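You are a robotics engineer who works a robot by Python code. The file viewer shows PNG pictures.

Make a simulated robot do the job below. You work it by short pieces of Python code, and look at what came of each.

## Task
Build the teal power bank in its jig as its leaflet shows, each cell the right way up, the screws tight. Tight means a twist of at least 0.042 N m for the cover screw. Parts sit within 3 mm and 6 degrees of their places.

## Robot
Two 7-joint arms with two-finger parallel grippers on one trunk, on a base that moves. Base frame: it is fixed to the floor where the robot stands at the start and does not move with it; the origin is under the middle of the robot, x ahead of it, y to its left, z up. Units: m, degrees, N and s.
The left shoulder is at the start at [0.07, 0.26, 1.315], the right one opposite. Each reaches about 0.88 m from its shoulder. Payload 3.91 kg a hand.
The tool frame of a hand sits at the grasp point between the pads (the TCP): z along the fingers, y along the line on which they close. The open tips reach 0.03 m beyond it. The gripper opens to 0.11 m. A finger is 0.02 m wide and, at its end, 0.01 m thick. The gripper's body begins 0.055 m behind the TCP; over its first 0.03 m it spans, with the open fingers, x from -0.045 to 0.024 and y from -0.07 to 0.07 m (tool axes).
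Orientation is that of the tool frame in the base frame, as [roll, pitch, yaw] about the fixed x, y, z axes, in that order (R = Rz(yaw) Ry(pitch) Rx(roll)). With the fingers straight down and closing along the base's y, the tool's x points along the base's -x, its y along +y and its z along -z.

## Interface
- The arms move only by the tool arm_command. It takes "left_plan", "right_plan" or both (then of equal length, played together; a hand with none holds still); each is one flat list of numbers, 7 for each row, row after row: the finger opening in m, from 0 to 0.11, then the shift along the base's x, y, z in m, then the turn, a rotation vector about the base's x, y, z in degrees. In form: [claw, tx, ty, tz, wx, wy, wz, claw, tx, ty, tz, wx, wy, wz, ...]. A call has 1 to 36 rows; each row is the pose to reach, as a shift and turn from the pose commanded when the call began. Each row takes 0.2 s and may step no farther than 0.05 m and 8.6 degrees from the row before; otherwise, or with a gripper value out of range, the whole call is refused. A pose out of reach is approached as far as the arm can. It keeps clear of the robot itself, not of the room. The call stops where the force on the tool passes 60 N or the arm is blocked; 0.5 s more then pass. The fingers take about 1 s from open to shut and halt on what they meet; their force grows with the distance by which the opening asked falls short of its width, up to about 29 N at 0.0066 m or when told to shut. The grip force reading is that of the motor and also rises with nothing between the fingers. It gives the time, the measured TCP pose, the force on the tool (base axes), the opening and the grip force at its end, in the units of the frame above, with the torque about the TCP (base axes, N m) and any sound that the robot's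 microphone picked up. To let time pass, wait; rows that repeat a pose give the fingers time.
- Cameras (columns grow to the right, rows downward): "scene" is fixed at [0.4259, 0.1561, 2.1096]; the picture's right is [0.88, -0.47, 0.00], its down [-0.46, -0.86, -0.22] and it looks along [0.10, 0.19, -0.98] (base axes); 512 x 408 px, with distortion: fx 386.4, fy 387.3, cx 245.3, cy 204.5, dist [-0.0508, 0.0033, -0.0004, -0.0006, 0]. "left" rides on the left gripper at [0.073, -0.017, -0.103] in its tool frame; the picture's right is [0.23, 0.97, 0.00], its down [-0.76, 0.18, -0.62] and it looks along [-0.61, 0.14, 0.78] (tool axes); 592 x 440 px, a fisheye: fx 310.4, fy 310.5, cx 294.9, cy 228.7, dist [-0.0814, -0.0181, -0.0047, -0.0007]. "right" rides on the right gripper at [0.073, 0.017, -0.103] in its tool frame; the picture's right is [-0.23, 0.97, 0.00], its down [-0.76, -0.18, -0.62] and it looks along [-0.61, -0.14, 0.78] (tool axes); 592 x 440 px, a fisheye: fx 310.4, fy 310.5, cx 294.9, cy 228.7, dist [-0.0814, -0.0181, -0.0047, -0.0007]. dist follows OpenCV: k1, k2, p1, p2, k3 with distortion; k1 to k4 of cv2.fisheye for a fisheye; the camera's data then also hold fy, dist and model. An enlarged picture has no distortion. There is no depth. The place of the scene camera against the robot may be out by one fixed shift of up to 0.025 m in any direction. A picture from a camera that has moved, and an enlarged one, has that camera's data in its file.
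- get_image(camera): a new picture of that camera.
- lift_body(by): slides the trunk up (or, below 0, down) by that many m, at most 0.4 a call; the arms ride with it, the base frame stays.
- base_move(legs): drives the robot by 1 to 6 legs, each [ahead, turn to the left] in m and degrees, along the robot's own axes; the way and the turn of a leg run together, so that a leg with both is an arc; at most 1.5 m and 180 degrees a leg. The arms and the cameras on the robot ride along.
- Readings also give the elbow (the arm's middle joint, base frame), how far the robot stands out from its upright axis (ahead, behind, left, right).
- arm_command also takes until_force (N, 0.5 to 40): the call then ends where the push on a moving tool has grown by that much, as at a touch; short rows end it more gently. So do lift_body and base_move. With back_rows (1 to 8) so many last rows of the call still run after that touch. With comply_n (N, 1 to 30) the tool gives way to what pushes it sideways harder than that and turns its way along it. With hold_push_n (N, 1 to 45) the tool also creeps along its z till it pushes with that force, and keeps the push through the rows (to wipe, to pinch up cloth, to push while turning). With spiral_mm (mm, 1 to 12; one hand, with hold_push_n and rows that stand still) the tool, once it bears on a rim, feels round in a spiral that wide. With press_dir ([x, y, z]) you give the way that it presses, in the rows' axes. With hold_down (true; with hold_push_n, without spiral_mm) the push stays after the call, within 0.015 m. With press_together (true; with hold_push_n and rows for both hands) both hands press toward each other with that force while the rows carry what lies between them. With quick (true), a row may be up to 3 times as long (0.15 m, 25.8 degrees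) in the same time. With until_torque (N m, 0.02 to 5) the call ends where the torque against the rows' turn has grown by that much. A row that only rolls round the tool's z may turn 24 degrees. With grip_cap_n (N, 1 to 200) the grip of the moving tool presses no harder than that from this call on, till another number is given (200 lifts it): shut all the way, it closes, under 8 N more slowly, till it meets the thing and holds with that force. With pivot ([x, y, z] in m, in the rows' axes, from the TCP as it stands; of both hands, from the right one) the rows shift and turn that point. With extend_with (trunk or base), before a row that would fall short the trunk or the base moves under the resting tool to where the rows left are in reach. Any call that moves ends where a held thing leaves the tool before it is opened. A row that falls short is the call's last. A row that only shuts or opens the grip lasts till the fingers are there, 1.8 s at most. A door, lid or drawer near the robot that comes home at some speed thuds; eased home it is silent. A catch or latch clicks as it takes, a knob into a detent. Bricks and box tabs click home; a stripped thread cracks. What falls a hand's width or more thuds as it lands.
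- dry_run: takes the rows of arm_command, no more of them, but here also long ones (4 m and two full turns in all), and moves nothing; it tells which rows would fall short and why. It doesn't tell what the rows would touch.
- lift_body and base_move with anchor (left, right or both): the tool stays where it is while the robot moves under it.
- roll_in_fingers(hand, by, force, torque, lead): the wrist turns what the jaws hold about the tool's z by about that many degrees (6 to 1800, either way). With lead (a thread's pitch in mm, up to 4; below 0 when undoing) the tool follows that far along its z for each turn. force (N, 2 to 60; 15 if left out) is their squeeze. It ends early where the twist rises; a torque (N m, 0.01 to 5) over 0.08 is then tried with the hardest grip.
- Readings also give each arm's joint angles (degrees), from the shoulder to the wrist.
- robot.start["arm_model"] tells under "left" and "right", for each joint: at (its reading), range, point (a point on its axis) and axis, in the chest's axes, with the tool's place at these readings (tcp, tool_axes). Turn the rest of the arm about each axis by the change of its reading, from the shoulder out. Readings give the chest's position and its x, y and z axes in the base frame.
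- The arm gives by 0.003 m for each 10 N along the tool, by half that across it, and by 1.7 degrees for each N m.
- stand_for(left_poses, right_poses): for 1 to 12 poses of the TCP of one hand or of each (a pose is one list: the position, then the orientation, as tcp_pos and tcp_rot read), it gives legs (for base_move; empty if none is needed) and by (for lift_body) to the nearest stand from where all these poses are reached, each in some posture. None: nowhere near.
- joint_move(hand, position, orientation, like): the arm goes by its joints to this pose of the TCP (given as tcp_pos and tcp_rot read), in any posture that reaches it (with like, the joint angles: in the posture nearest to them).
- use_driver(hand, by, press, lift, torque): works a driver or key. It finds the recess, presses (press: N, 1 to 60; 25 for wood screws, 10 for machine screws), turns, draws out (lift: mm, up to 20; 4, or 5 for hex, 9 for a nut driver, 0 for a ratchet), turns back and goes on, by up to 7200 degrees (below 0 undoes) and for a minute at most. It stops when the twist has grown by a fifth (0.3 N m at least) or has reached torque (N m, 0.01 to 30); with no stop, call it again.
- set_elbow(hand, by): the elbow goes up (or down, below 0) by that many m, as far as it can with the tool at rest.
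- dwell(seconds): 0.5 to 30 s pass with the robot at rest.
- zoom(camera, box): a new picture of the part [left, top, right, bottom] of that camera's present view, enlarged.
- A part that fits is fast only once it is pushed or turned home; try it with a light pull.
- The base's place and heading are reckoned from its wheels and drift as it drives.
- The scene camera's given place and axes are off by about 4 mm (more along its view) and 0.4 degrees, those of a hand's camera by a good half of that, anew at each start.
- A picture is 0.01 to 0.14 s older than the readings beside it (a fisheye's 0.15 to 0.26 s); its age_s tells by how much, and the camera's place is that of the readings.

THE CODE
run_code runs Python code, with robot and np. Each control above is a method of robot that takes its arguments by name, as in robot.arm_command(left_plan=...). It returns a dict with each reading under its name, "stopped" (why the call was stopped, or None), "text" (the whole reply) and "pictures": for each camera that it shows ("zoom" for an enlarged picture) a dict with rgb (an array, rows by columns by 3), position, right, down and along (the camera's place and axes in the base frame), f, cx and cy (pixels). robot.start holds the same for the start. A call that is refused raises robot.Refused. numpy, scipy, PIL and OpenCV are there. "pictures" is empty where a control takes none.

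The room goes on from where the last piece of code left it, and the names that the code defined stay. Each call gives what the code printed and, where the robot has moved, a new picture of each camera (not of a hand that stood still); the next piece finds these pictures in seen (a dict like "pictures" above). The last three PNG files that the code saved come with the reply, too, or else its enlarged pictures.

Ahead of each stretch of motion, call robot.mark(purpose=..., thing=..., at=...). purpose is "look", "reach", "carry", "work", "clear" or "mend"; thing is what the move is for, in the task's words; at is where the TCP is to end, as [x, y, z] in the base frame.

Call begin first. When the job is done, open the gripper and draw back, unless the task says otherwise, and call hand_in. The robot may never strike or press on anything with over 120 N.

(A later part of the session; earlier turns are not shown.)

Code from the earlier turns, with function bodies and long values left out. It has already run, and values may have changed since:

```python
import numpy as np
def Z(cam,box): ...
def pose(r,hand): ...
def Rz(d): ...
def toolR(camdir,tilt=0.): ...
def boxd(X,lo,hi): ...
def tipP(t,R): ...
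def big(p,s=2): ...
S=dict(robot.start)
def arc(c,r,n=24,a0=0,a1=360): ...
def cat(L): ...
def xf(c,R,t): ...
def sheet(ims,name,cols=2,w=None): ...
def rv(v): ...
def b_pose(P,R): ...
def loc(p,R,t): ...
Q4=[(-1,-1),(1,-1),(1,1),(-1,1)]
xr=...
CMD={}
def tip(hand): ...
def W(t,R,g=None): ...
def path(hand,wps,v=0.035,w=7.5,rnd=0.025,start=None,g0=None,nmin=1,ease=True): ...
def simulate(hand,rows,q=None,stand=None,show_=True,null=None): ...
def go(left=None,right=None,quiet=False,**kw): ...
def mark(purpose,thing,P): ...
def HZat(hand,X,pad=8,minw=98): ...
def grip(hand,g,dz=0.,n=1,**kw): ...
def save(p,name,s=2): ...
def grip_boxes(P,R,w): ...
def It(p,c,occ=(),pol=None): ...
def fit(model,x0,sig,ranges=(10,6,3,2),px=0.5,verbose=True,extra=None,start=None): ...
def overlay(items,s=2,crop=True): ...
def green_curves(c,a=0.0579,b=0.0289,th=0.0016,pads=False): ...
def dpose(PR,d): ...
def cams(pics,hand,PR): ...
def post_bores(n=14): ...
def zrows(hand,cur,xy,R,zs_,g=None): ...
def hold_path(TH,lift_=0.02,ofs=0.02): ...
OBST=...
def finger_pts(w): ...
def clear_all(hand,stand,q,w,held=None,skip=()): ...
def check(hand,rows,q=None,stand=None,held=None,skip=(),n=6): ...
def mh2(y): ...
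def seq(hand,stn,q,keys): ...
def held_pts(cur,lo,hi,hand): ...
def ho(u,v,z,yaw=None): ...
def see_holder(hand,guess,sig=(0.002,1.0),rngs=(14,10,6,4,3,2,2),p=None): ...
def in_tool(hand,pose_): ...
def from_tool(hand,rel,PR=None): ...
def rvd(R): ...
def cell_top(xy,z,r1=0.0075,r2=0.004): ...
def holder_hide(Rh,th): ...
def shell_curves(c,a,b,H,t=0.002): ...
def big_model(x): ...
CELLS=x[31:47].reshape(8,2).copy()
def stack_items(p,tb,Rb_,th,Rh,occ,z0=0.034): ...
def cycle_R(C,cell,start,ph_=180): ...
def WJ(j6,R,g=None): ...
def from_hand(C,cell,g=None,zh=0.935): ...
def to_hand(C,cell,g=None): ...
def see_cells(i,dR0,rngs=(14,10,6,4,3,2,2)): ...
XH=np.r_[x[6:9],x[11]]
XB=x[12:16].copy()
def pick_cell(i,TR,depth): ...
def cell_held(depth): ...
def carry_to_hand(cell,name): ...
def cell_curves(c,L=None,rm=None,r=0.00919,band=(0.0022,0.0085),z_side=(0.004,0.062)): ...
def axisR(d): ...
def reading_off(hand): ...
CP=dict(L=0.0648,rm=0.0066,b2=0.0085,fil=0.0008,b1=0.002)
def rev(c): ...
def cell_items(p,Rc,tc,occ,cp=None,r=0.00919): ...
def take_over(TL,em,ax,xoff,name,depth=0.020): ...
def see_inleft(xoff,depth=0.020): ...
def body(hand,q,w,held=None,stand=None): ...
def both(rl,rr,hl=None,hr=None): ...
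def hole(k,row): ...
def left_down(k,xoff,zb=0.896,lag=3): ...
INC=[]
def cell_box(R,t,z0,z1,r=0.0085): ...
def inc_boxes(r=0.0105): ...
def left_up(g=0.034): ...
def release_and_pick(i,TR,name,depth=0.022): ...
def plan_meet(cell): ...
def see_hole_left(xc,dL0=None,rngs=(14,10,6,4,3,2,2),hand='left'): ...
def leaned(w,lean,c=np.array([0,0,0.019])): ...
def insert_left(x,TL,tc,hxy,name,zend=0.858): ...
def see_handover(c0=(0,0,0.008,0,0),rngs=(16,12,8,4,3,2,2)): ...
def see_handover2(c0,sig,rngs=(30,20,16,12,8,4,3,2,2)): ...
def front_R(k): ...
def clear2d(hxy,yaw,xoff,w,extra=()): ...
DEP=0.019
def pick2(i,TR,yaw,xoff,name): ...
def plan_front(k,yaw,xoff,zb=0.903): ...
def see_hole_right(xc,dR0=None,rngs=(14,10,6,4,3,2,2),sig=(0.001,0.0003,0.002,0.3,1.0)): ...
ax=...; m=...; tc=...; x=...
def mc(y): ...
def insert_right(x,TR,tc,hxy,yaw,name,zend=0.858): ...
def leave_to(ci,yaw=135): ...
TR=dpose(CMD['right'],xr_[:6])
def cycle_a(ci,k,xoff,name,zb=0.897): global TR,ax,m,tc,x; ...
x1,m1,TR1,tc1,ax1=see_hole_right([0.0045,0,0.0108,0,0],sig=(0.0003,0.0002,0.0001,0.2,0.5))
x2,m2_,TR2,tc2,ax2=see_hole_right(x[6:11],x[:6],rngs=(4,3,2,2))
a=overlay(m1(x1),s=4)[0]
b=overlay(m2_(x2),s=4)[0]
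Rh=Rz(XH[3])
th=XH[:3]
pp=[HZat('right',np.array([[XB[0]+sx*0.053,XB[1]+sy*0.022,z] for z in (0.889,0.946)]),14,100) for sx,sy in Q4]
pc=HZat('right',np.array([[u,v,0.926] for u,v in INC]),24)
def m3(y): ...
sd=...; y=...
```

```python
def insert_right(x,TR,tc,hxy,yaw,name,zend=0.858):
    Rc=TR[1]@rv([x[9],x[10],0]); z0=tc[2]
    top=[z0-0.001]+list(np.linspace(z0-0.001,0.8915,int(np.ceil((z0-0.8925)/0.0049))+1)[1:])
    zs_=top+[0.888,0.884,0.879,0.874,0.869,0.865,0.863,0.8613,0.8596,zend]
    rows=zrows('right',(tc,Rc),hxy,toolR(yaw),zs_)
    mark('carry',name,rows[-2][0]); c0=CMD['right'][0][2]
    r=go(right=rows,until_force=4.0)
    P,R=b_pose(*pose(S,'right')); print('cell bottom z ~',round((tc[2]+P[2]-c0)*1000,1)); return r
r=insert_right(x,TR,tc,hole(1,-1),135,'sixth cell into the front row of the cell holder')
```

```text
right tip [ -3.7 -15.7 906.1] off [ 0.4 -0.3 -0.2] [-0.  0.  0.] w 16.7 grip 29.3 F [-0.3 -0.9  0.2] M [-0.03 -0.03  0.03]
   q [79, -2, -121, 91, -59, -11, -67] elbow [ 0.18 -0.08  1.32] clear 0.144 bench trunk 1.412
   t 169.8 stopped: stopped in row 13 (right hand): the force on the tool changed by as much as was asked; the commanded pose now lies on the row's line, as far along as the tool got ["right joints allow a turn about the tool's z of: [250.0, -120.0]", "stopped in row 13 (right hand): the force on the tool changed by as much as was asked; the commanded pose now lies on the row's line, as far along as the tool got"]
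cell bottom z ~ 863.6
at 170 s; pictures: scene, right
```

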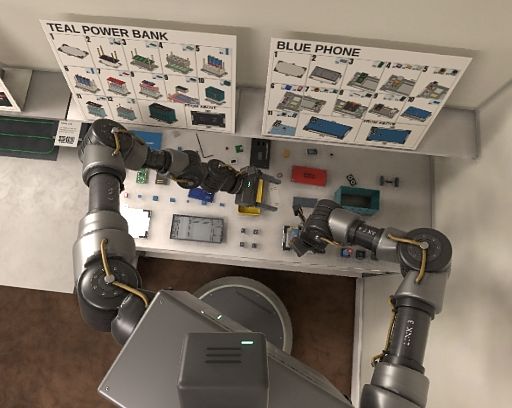

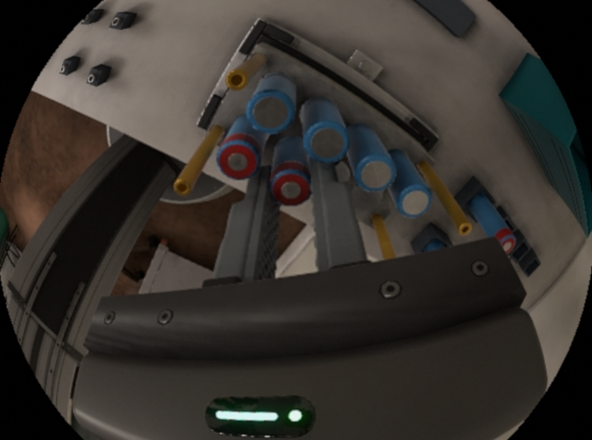

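```python
def leave_to(ci,yaw=135,g=0.023):
    t=tip('right'); R0_=CMD['right'][1]; R=toolR(yaw); c=np.array(CELLS[ci])-0.0045*R[:2,0]
    r0=[(CMD['right'][0]+[0,0,dz],R0_,g) for dz in (0.006,0.022)]
    rows=r0+path('right',[W([t[0],t[1],0.970],R0_,g),W([0.085,0.4*t[1]+0.6*c[1],0.972],R,0.034),W([c[0],c[1],0.935],R,0.034)],rnd=0.012,w=8.2,start=r0[-1][:2],g0=g,ease=False)
    e=rows[-1]; rows=rows[:-1]+[((rows[-2][0]*0.25+e[0]*0.75),e[1],e[2]),e]
    check('right',rows,skip=('stack',),n=4); print([((a[0]+a[1]@[0,0,0.03])*1000).round(0).astype(int).tolist() for a in rows]); return rows
def cycle_b(k,prev,ci,name):
    global TR
    INC.append(tuple(hole(k,-1))); rr=leave_to(ci)
    mark('clear',prev,CMD['right'][0]+[0,0,0.05]); grip('right',0.023,quiet=True); print(S['right_width'])
    mark('reach',name,rr[-1][0]); r=go(right=rr+[rr[-1]])
    xr_,m2=see_cells(ci,reading_off('right')*[0.7,0.7,1,0.8,0.8,0.8]); TR=dpose(CMD['right'],xr_[:6])
    sheet(overlay(m2(xr_)),'a1.png',2,500)
cycle_b(1,'sixth cell',0,'seventh cell')
```

```text
right 9 rows err 0.0000 margin 20 end [  85.   13. -123.   86.  -56.   -2.  -86.] [ 0.27 -0.12  1.36] postsL 15@0 cells 18@8 postsR 20@5 shell 51@8
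[[-4, -15, 912], [-4, -15, 928], [-4, -15, 962], [21, -9, 971], [54, 0, 971], [87, 9, 969], [115, 16, 953], [136, 22, 939], [143, 24, 935]]
0.0228
right tip [142.   22.8 935. ] off [-0.9 -1.  -0. ] [ 0.3 -0.  -0.1] w 34.0 grip 0.1 F [-0.5  0.3  0.1] M [-0.    0.02  0.  ]
   q [85, 13, -122, 86, -57, -3, -86] elbow [ 0.27 -0.12  1.36] clear 0.101 wall trunk 1.412
   t 172.6 stopped: None ["right joints allow a turn about the tool's z of: [270.0, -90.0]"]
fit: 78 edges, median 0.24 px, inliers 87% | 22:0.30 19:0.18 21:0.35 16:0.23
R [  -1.5486   -1.1365   -2.896   210.226   161.8381 -116.5796   -0.0032   -0.0009    9.1255]
at 173 s; pictures: scene, right, a1.png
```

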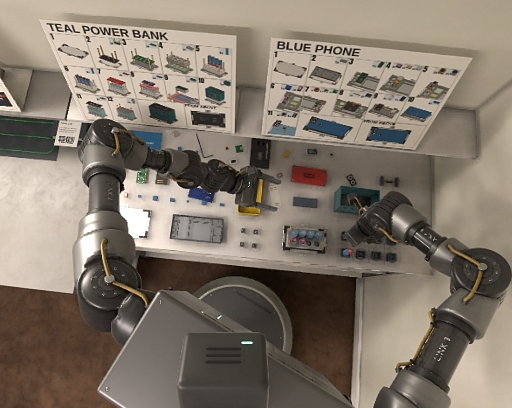

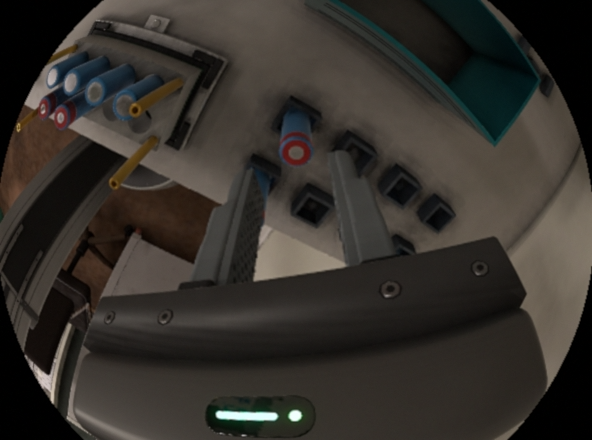

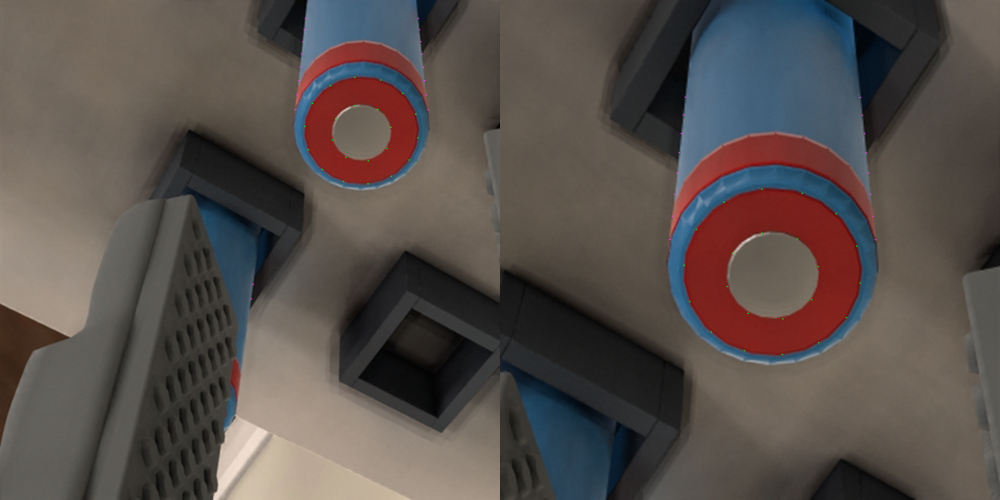

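```python
def plan_front(k,yaw,xoff,zb=0.903):
    t=tip('right'); R0_=CMD['right'][1]; R=toolR(yaw); h_=hole(k,-1)-xoff*R[:2,0]; zt=zb+0.0651-DEP+0.002
    r0=[(CMD['right'][0]+[0,0,dz],R0_,0.0) for dz in (0.004,0.014,0.030)]
    wp=[W([t[0],t[1],0.99],R0_),W([0.095,0.6*t[1]+0.4*h_[1],1.018],R),W([h_[0],h_[1],1.016],R),W([h_[0],h_[1],zt],R)]
    rows=r0+path('right',wp,v=0.03,rnd=0.011,w=8.2,start=r0[-1][:2],g0=0.0,ease=False)
    e=rows[-1]; rows=rows[:-1]+[((rows[-2][0]*0.25+e[0]*0.75),e[1],0.0),e]
    check('right',rows,held=cell_held(DEP),skip=('cells','stack'),n=4); print([((a[0]+a[1]@[xoff,0,0.095-DEP])*1000).round(0).astype(int).tolist() for a in rows]); return rows
cycle_a(0,2,0.0045,'seventh cell',zb=0.896)
```

```text
right tip [144.3  24.5 896.5] off [-0.3 -0.2  0.1] [ 0.1  0.  -0.3] w 16.8 grip 29.1 F [-0.9 -1.  -0.1] M [-0.04  0.03  0.02]
   q [80, 11, -123, 80, -54, -4, -90] elbow [ 0.26 -0.12  1.33] clear 0.112 wall trunk 1.412
   t 175.1 stopped: None ['left_mean force: [0.15, -0.1, -0.13]', 'right_mean force: [-0.44, -0.06, -0.12]', "right joints allow a turn about the tool's z of: [280.0, -90.0]"]
right 14 rows err 0.0000 margin 17 end [  83.    2. -118.   97.  -62.  -10.  -67.] [ 0.21 -0.09  1.35] postsR 13@13 postsL 44@13 shell 51@0 wall 92@4
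[[142, 28, 854], [142, 28, 864], [142, 28, 880], [142, 28, 907], [141, 28, 935], [126, 23, 953], [103, 16, 966], [78, 8, 972], [52, 0, 971], [26, -8, 970], [17, -11, 953], [17, -11, 925], [17, -11, 905], [17, -11, 898]]
right tip [ 20.5 -15.  944.2] off [ 0.5 -0.6  0.1] [-0.1 -0.2 -0.1] w 16.8 grip 29.2 F [ 0.7 -0.2 -0.5] M [-0.01  0.    0.07]
   q [84, 2, -119, 97, -62, -10, -66] elbow [ 0.21 -0.09  1.36] clear 0.154 shelf trunk 1.412
   t 178.4 stopped: None ["right joints allow a turn about the tool's z of: [240.0, -120.0]"]
fit: 228 edges, median 0.40 px, inliers 83% | 31:0.09 11:0.32 16:0.66 10:1.22 9:0.56 9:0.25 32:0.39 110:0.47
R [  -0.44   -0.39   -0.34  123.35 -368.63  -36.73] cell [  4.7    0.03  11.52 589.02  47.2    0.25   0.04 -33.91] sd [  0.19   0.17   0.15 108.52 114.58 100.62   0.14   0.05   0.25  55.07  87.59]
bottom [ 16.15 -11.7  897.11] axis [-0.0014 -0.0045 -1.    ]
[ 16.7236 -11.209 ]
at 178 s; pictures: scene, right, a1.png
```

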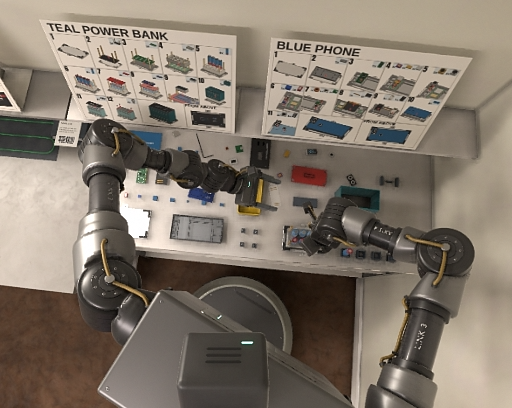

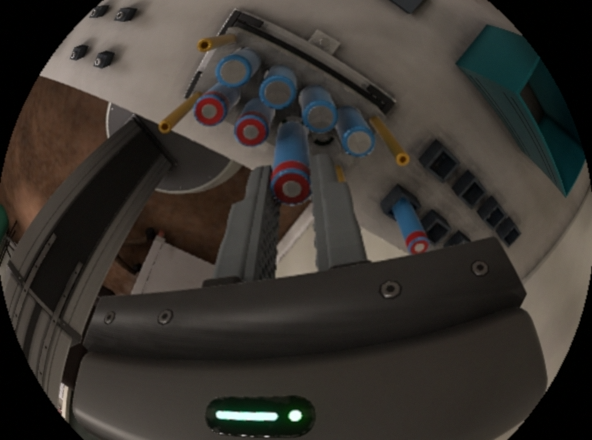

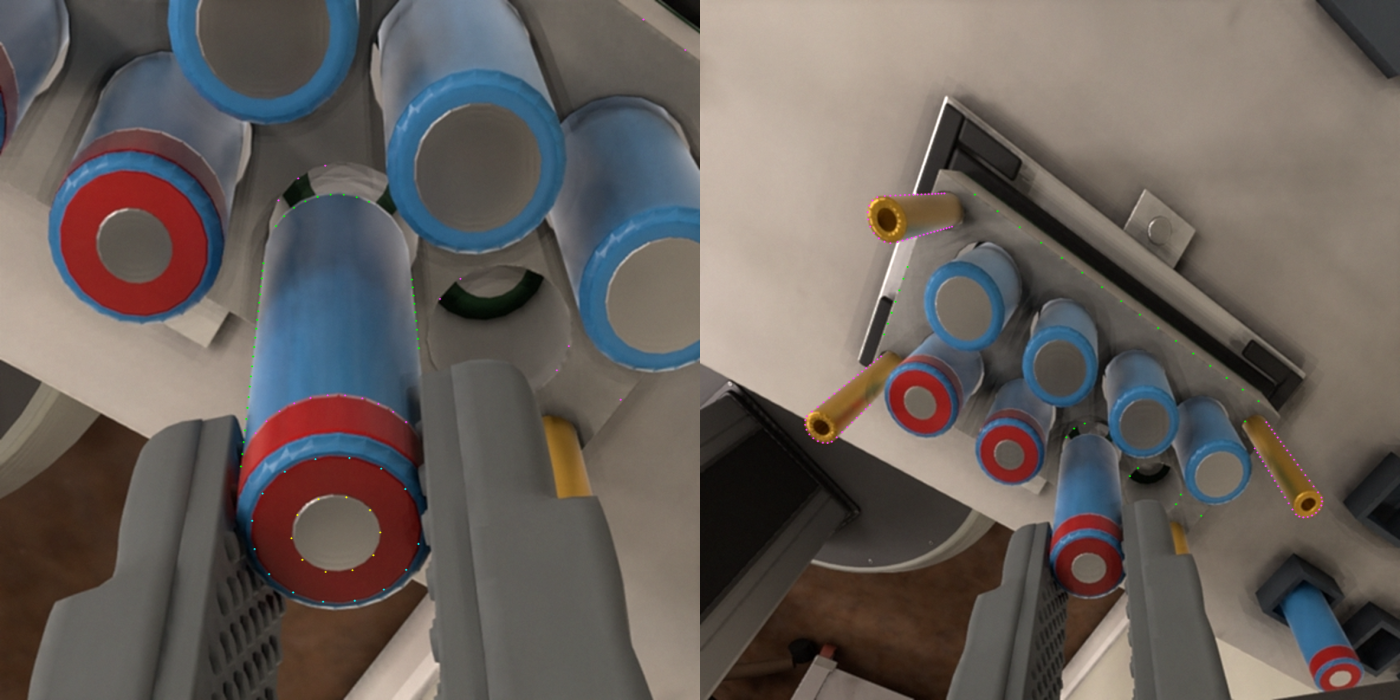

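```python
r=insert_right(x,TR,tc,hole(2,-1),135,'seventh cell into the front row of the cell holder')
```

```text
right tip [ 19.7 -13.6 908.8] off [ 0.4 -0.  -0.3] [-0.  0.  0.] w 17.1 grip 28.6 F [0.5 0.5 1.2] M [ 0.01 -0.01  0.01]
   q [80, 1, -121, 92, -59, -12, -69] elbow [ 0.2  -0.09  1.33] clear 0.147 bench trunk 1.412
   t 181.3 stopped: stopped in row 12 (right hand): the force on the tool changed by as much as was asked; the commanded pose now lies on the row's line, as far along as the tool got ["right joints allow a turn about the tool's z of: [250.0, -110.0]", "stopped in row 12 (right hand): the force on the tool changed by as much as was asked; the commanded pose now lies on the row's line, as far along as the tool got"]
cell bottom z ~ 861.8
at 181 s; pictures: scene, right
```

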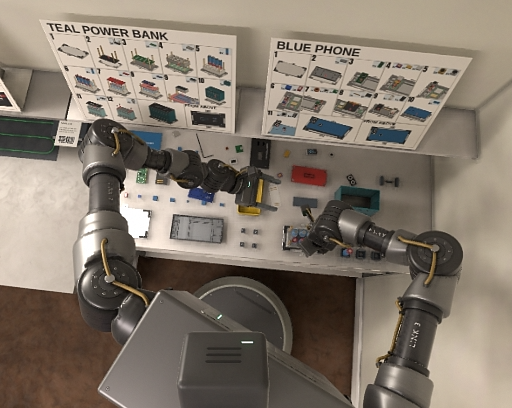

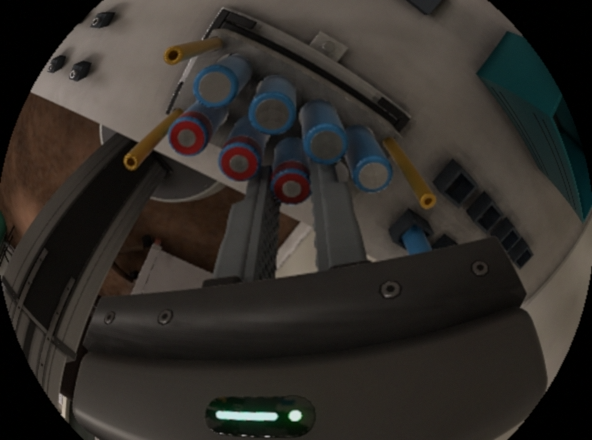

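```python
cycle_b(2,'seventh cell',4,'eighth cell')
```

```text
right 8 rows err 0.0000 margin 21 end [  85.   18. -123.   99.  -56.  -10.  -81.] [ 0.3  -0.14  1.36] postsR 8@0 cells 18@7 postsL 38@0 wall 72@7
[[19, -14, 915], [19, -14, 931], [21, -14, 964], [50, -19, 971], [84, -24, 970], [114, -28, 954], [136, -31, 940], [143, -31, 935]]
0.0231
right tip [144.4 -32.2 935. ] off [ 1.4 -0.8 -0. ] [-0.  -0.1 -0.2] w 34.0 grip 0.1 F [ 0.5 -0.3 -0.3] M [-0.01 -0.01 -0.02]
   q [84, 18, -122, 99, -57, -10, -81] elbow [ 0.3  -0.14  1.36] clear 0.071 wall trunk 1.412
   t 184.5 stopped: None ["right joints allow a turn about the tool's z of: [260.0, -100.0]"]
fit: 74 edges, median 0.23 px, inliers 92% | 21:0.41 16:0.18 21:0.41 16:0.18
R [   1.3326   -0.3083   -3.4749  151.4612  -85.786  -172.3041   -0.0034   -0.0026    9.1169]
at 185 s; pictures: scene, right, a1.png
```

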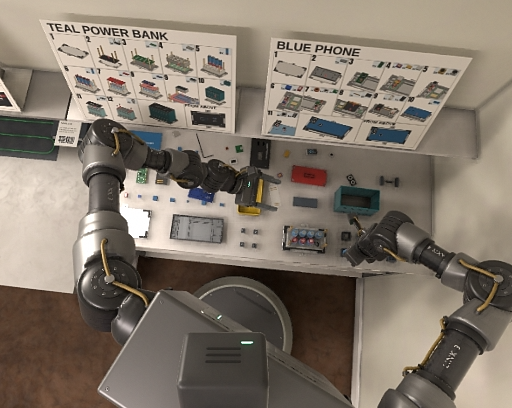

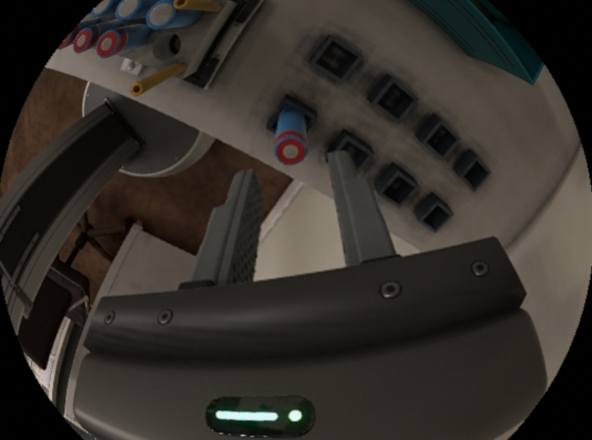

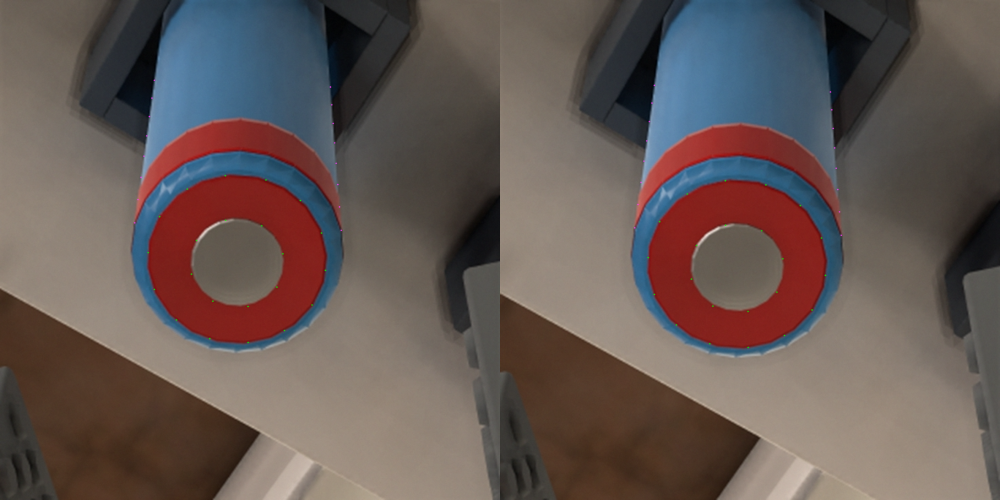

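```python
cycle_a(4,3,0.004,'eighth cell',zb=0.904)
```

```text
right tip [142.  -31.7 896.7] off [ 0.8 -0.9 -0.3] [ 0.2 -0.1  0. ] w 16.8 grip 28.5 F [-0.1  1.1  0.7] M [ 0.03 -0.04 -0.03]
   q [81, 17, -124, 94, -54, -11, -84] elbow [ 0.29 -0.14  1.33] clear 0.079 wall trunk 1.409
   t 187.1 stopped: None ['left_mean force: [-0.24, 0.47, -0.14]', 'right_mean force: [-0.01, -0.03, 0.0]', "right joints allow a turn about the tool's z of: [270.0, -90.0]"]
right 12 rows err 0.0000 margin 19 end [  86.    5. -119.   98.  -61.   -9.  -68.] [ 0.23 -0.09  1.36] postsR 2@9 wall 65@4 postsL 70@11 shell 83@0
[[138, -28, 855], [138, -28, 865], [138, -28, 881], [138, -28, 910], [137, -28, 939], [118, -25, 956], [93, -21, 970], [65, -16, 971], [43, -11, 963], [42, -11, 935], [42, -11, 913], [42, -11, 906]]
right tip [ 43.8 -14.1 951.6] off [-0.8 -0.  -0.5] [-0.1 -0.1  0.3] w 17.0 grip 29.0 F [-0.5  0.  -0.2] M [ 0.02  0.   -0.01]
   q [84, 5, -119, 98, -62, -9, -69] elbow [ 0.23 -0.1   1.36] clear 0.143 wall trunk 1.414
   t 189.9 stopped: None ["right joints allow a turn about the tool's z of: [240.0, -110.0]"]
fit: 261 edges, median 0.37 px, inliers 83% | 32:0.19 11:1.15 16:1.32 10:0.38 10:0.10 9:0.51 37:0.38 28:0.37 108:0.41
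R [   0.78   -1.08    0.99 -198.42  121.34  290.28] cell [   3.36   -0.17   12.44 -633.8   288.29   -0.09    0.03   42.76] sd [  0.22   0.15   0.16  65.23 114.62 120.06   0.16   0.06   0.3   51.08  81.72]
bottom [ 42.93 -12.41 905.53] axis [ 0.0021  0.0079 -1.    ]
[ 41.7236 -11.209 ]
at 190 s; pictures: scene, right, a1.png
```

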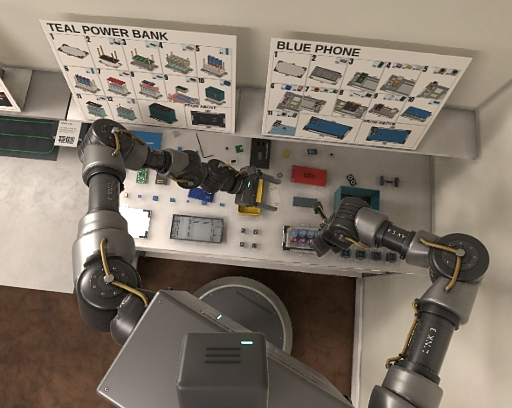

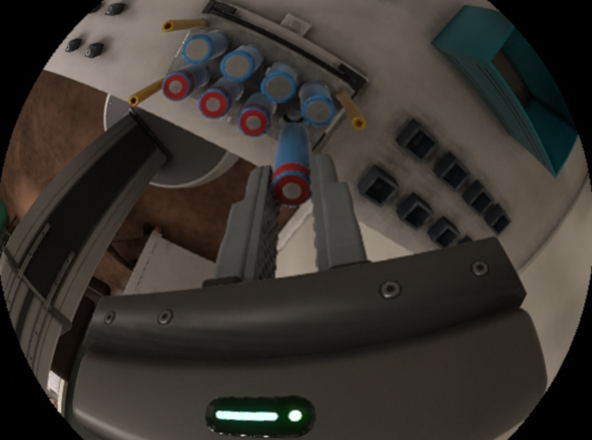

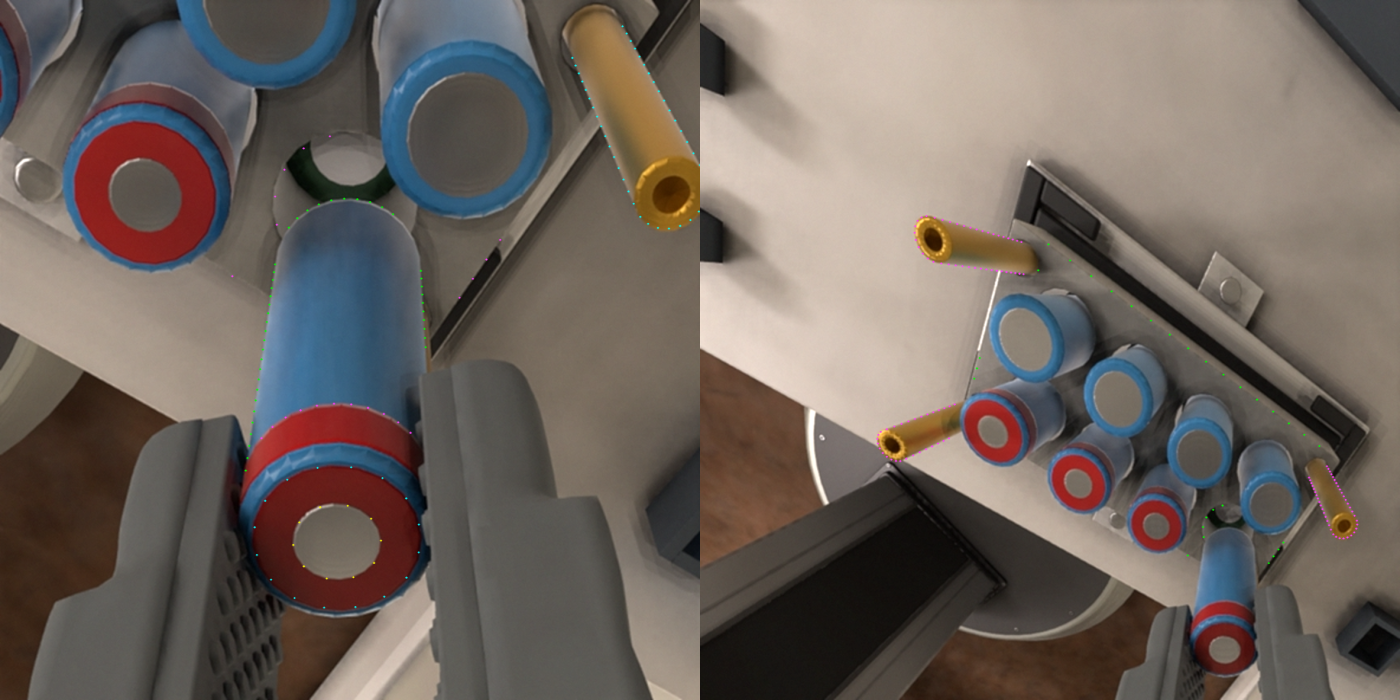

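```python
x,m,TR,tc,ax=see_hole_right([0.0039,0,0.0113,-0.5,0],x[:6],rngs=(5,3,2,2))
r=insert_right(x,TR,tc,hole(3,-1),135,'eighth cell into the front row of the cell holder')
```

```text
fit: 262 edges, median 0.36 px, inliers 84% | 32:0.14 11:1.22 16:1.25 10:0.22 10:0.11 9:0.45 37:0.36 28:0.39 109:0.38
R [   0.92   -1.06    1.06 -205.1   212.44  304.34] cell [   3.32   -0.2    12.52 -658.45  303.32   -0.09    0.03   76.47] sd [  0.22   0.15   0.16  65.25 113.05 121.36   0.16   0.06   0.3   50.07  81.87]
bottom [ 42.96 -12.4  905.52] axis [ 0.0006  0.0083 -1.    ]
right tip [ 43.6 -12.6 909.6] off [-0.4  0.1  0.2] [0. 0. 0.] w 17.0 grip 28.5 F [-0.1 -0.6  0.7] M [-0.05 -0.02  0.02]
   q [80, 4, -122, 92, -58, -10, -72] elbow [ 0.22 -0.1   1.33] clear 0.147 bench trunk 1.412
   t 193.1 stopped: stopped in row 13 (right hand): the force on the tool changed by as much as was asked; the commanded pose now lies on the row's line, as far along as the tool got ["right joints allow a turn about the tool's z of: [250.0, -110.0]", "stopped in row 13 (right hand): the force on the tool changed by as much as was asked; the commanded pose now lies on the row's line, as far along as the tool got"]
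cell bottom z ~ 863.0
at 193 s; pictures: scene, right, 374_zoom.png, 375_zoom.png
```

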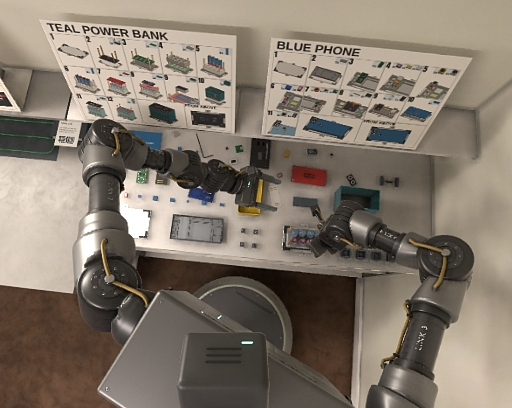

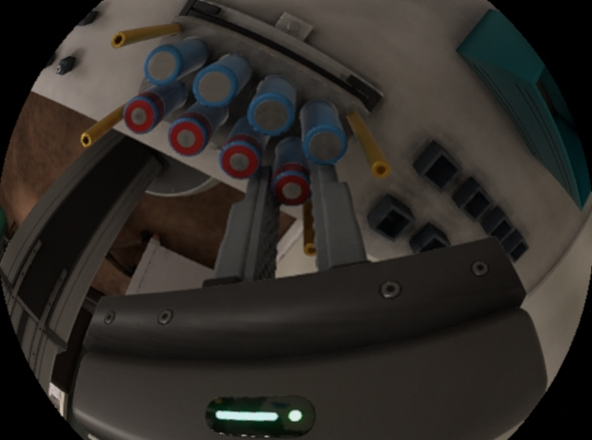

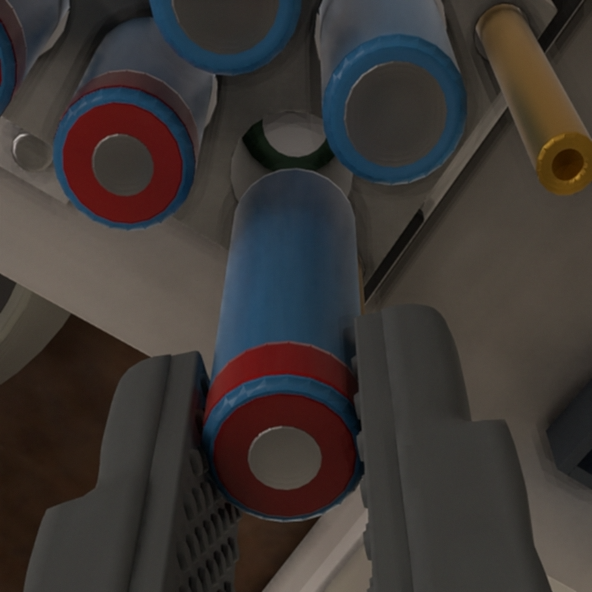

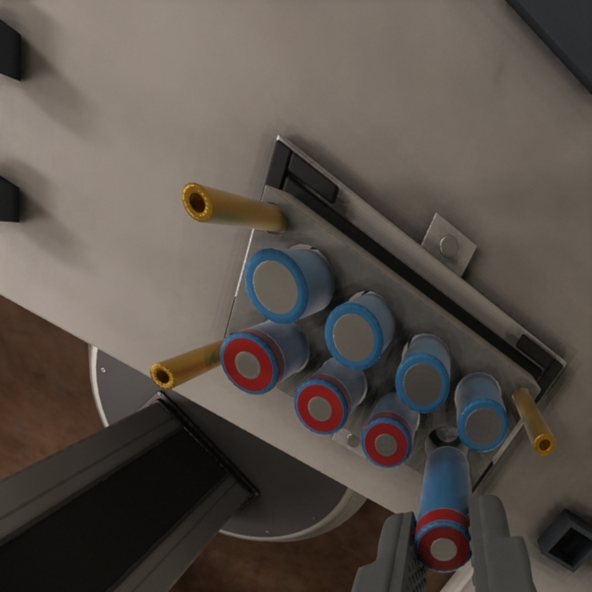

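```python
INC.append(tuple(hole(3,-1)))
print(xr)
pl=HZat('left',np.array([[xr[0]+sx*0.06,xr[1]+sy*0.032,0.857] for sx,sy in Q4]),14); save(pl,'a1.png',2)
t=tip('right'); R0_=CMD['right'][1]
for cd,tl,tp in ((135,68,[0.10,-0.04,0.96]),(160,68,[0.11,-0.02,0.96]),(120,68,[0.09,-0.06,0.96]),(150,60,[0.11,-0.03,0.96])):
    r0=[(CMD['right'][0]+[0,0,dz],R0_,0.023) for dz in (0.006,0.022)]
    rr=r0+path('right',[W([t[0],t[1],0.972],R0_,0.023),W(tp,toolR(cd,tl),0.05)],rnd=0.01,w=8.2,start=r0[-1][:2],g0=0.023)
    print(cd,tl,end=' '); check('right',rr,skip=('stack','cells'),n=4)
```

```text
[ 0.0064  0.2183  0.8575 -3.5875  0.0578  0.0288  0.0531  0.022   0.004 ]
135 68 right 13 rows err 0.0000 margin 23 end [  53.   50. -113.  102.   15.    9. -131.] [ 0.4  -0.36  1.24] wall -25@10 postsR -2@1 postsL 60@0 shell 84@0
160 68 right 14 rows err 0.0000 margin 23 end [  62.   42. -113.   83.   -4.   40. -136.] [ 0.38 -0.3   1.26] wall -14@10 postsR -2@1 postsL 60@0 shell 84@0
120 68 right 14 rows err 0.0000 margin 22 end [  44.   51. -113.  112.   30.   -8. -136.] [ 0.39 -0.39  1.22] wall -20@10 postsR -2@1 postsL 60@0 shell 84@0
150 60 right 13 rows err 0.0000 margin 22 end [  64.   47. -114.   96.   -3.   19. -131.] [ 0.4  -0.32  1.28] wall -25@11 postsR -2@1 postsL 60@0 shell 84@0
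at 193 s; pictures: a1.png
```

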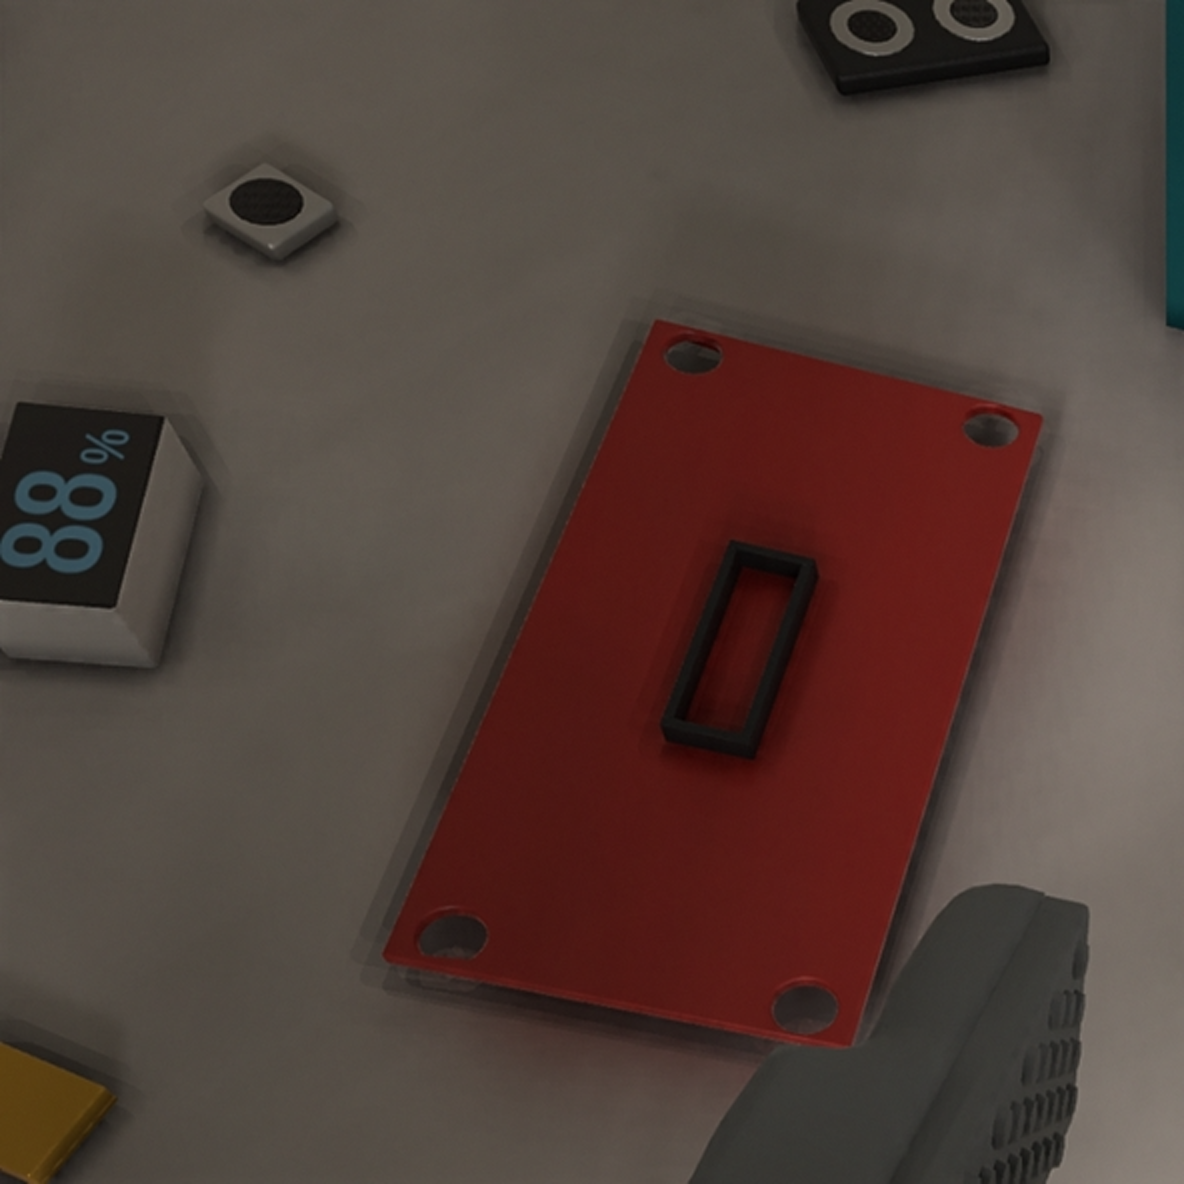

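```python
def see_flat(hand,pics,curvefn,x0,sig,occ=None,rngs=(14,10,6,4,3,2,2),TT=None):
    """object pose (u,v,z,yaw,rx,ry) against the commanded hand pose"""
    TT=TT or CMD[hand]; gb=grip_boxes(*TT,S[hand+'_width']+0.001) if occ is None else occ; qs=cams(pics,hand,TT)
    def m(x):
        R=rv([x[4],x[5],0])@Rz(x[3]); return [It(q,xf(curvefn(loc(q,R,x[:3])),R,x[:3]),gb) for q in qs]
    x,sd=fit(m,x0,sig,ranges=rngs); print('obj',(x[:3]*1000).round(2),x[3:].round(2),'sd',(sd[:3]*1000).round(2),sd[3:].round(2)); return x,m
xq,m=see_flat('left',[pl],green_curves,np.r_[xr[:4],0,0]+[0,0,0.002,0,0,0],[0.002,0.002,0.002,0.5,0.3,0.3])
Rg=toolR(xq[3],60); ctr=xq[:3].copy(); ex=Rz(xq[3])[:,0]
tg=ctr-0.015*ex; tg[2]=0.850+0.012
rl=path('left',[W([-0.065,0.175,0.905],Rg,0.075),W(tg+[-0.008,0,0.02],Rg,0.075)],rnd=0.02)
check('left',rl,n=7); check('left',path('left',[W(tg,Rg)],start=rl[-1][:2]),q=simulate('left',rl,show_=False)[-1][0],skip=('red',))
r0=[(CMD['right'][0]+[0,0,dz],R0_,0.023) for dz in (0.006,0.022)]
rr=r0+path('right',[W([t[0],t[1],0.975],R0_,0.023),W([0.15,0.0,0.975],toolR(135,8),0.05)],rnd=0.01,w=8.2,start=r0[-1][:2],g0=0.023)
check('right',rr,skip=('stack','cells'),n=4); both(rl,rr)
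```

```text
fit: 107 edges, median 0.22 px, inliers 87% | 107:0.22
obj [  6.45 218.42 859.11] [-3.64 -0.33 -0.08] sd [0.22 0.12 0.3 ] [0.08 0.14 0.12]
left 6 rows err 0.0000 margin 33 end [  56.   23. -110.   53.    6.   26. -116.] [-0.4   0.11  1.2 ] red 8@5 shelf 15@5 tray 26@4 display 33@5 leaf 33@3 cover 35@5 bench 44@5
left 1 rows err 0.0000 margin 38 end [  54.   20. -109.   45.    7.   30. -116.] [-0.37  0.09  1.19] tray 18@0 cover 23@0 bench 24@0 display 28@0 shelf 30@0 leaf 53@0
right 8 rows err 0.0000 margin 22 end [  89.   24. -120.  100.  -52.   -7.  -86.] [ 0.33 -0.16  1.39] postsR -2@1 wall 45@7 postsL 60@0 shell 80@7
both [107, 127, 133, 146, 173, 199, 223, 231]
at 193 s; pictures: none, as the robot has not moved
```

```python
def nearest(hand,q,w,key='shelf',stand=None):
    Bd=body(hand,q,w,stand=stand); lo,hi=([-2,0.232,1.102],[0.44,0.39,1.116]) if key=='shelf' else OBST[key]
    d=boxd(Bd[:,:3],lo,hi)-Bd[:,3]; i=int(np.argmin(d)); return i,len(Bd),Bd[i].round(3),round(d[i],3)
ev=simulate('left',rl,show_=False)
for e in ev: print(nearest('left',e[0],0.075))
rl=path('left',[W([-0.07,0.175,0.90],Rg,0.075),W(tg+[-0.008,0,0.014],Rg,0.075)],rnd=0.02)
ev=check('left',rl,n=7)
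for e in ev: print(nearest('left',e[0],0.075))
```

```text
(26, 189, array([-0.351,  0.187,  1.11 ,  0.   ]), np.float64(0.045))
(26, 189, array([-0.338,  0.203,  1.098,  0.   ]), np.float64(0.029))
(26, 189, array([-0.322,  0.22 ,  1.085,  0.   ]), np.float64(0.02))
(27, 189, array([-0.317,  0.228,  1.081,  0.   ]), np.float64(0.021))
(15, 189, array([-0.298,  0.182,  1.076,  0.041]), np.float64(0.016))
(15, 189, array([-0.288,  0.185,  1.073,  0.041]), np.float64(0.015))
left 6 rows err 0.0000 margin 33 end [  56.   23. -110.   52.    7.   27. -116.] [-0.39  0.1   1.2 ] red 4@5 shelf 19@5 tray 21@4 cover 29@5 display 31@5 leaf 32@3 bench 38@5
(26, 189, array([-0.352,  0.187,  1.109,  0.   ]), np.float64(0.045))
(26, 189, array([-0.34 ,  0.203,  1.095,  0.   ]), np.float64(0.03))
(26, 189, array([-0.325,  0.22 ,  1.081,  0.   ]), np.float64(0.024))
(15, 189, array([-0.326,  0.171,  1.081,  0.041]), np.float64(0.024))
(15, 189, array([-0.298,  0.18 ,  1.071,  0.041]), np.float64(0.019))
(15, 189, array([-0.287,  0.183,  1.067,  0.041]), np.float64(0.019))
at 193 s; pictures: none, as the robot has not moved
```

```python
mark('clear','eighth cell',rr[-1][0]); grip('right',0.023,quiet=True); print(S['right_width'])
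mark('reach','red board',tipP(tg,Rg)); r=go(left=rl+[rl[-1]]*2,right=rr)
def board_pics(hand,c,R,a=0.058,b=0.029,n=2):
    return [HZat(hand,np.array([c+R@[sx*a+dx,sy*b,0] for dx in (0,-sx*0.03) for sy in (-1,1)]),10) for sx in (-1,1)]
pb=board_pics('left',ctr,Rz(xq[3]))
xq2,m=see_flat('left',pb,green_curves,xq*[1,1,1,1,0,0],[0.002,0.002,0.002,0.5,0.3,0.3]); sheet(overlay(m(xq2)),'a1.png',2,700)
```

```text
0.023
left tip [-16.6 219.5 875.3] off [-0.   0.1 -0.7] [ 0.2  0.1 -0.1] w 74.9 grip 0.2 F [ 0.  -0.6 -0.4] M [-0.01  0.    0.01]
   q [55, 23, -109, 52, 6, 27, -117] elbow [-0.39  0.1   1.2 ] clear 0.019 shelf trunk 1.412
right tip [150.2   0.3 974.2] off [ 0.3  0.5 -0.8] [-0.4  0.1 -0.1] w 50.0 grip 0.1 F [ 0.  -0.6 -0.7] M [-0.03  0.01  0.02]
   q [88, 24, -119, 100, -53, -7, -86] elbow [ 0.33 -0.16  1.38] clear 0.044 wall trunk 1.412
   t 196.0 stopped: None ["left joints allow a turn about the tool's z of: [80.0, -360.0]", "right joints allow a turn about the tool's z of: [270.0, -90.0]"]
fit: 120 edges, median 0.20 px, inliers 78% | 59:0.16 61:0.20
obj [  6.19 219.06 860.46] [-3.6  -0.32  0.12] sd [0.04 0.02 0.08] [0.03 0.1  0.05]
at 196 s; pictures: scene, right, left, a1.png
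```

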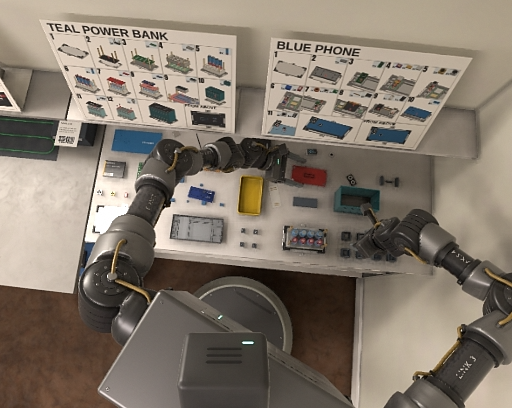

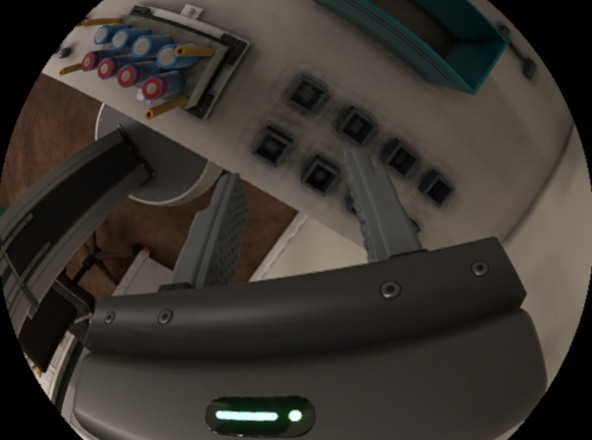

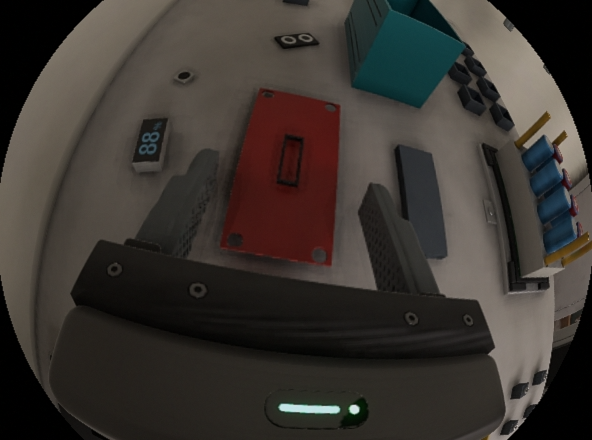

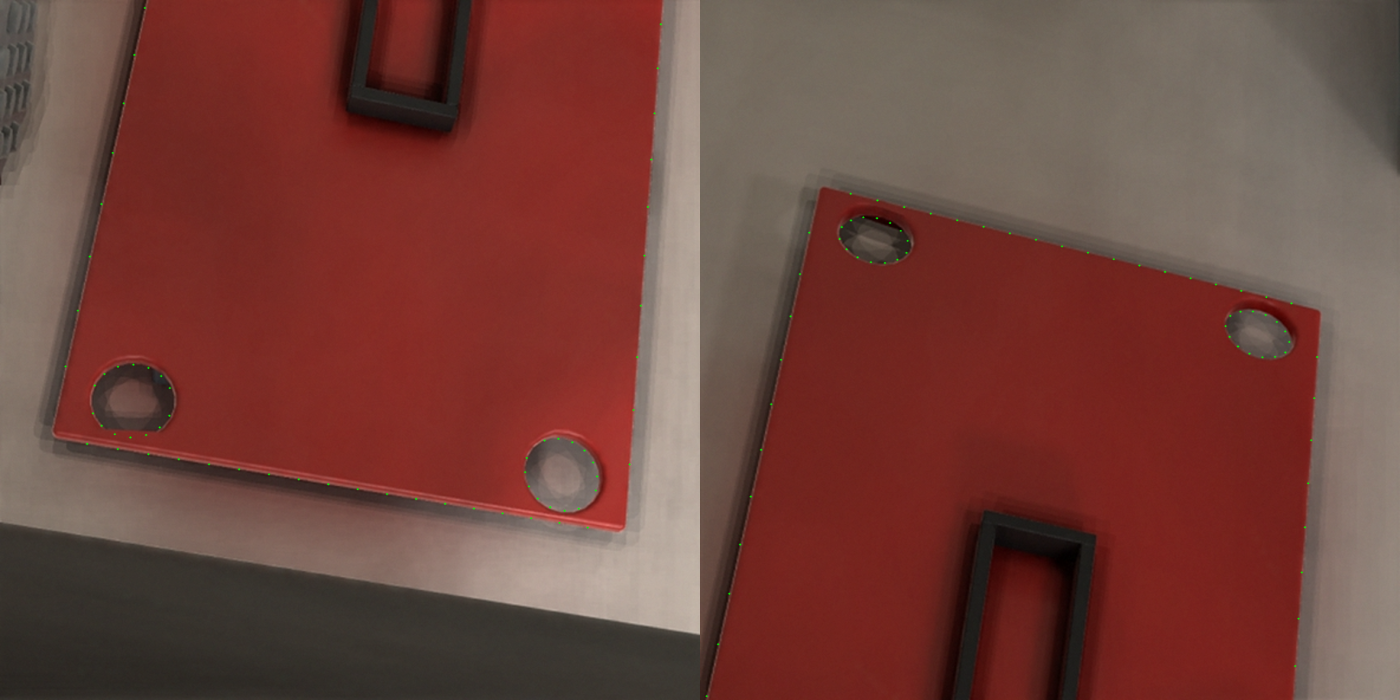

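```python
Rq=Rz(xq2[3]); ims=[]
for sx,sy in Q4:
    p=HZat('left',np.array([xq2[:3]+Rq@[sx*0.053,sy*0.022,0]]),16,60); ims.append(np.clip(p['rgb']*1.5,0,255).astype(np.uint8))
sheet(ims,'a1.png',4,440); print(Q4)
a=Z('scene',[70,70,155,130]); b=Z('scene',[135,70,240,135]); c=Z('scene',[75,45,165,105])
sheet([big(a,2),big(b,2)],'a2.png',2,900)
```

```text
[(-1, -1), (1, -1), (1, 1), (-1, 1)]
at 196 s; pictures: a1.png, a2.png
```

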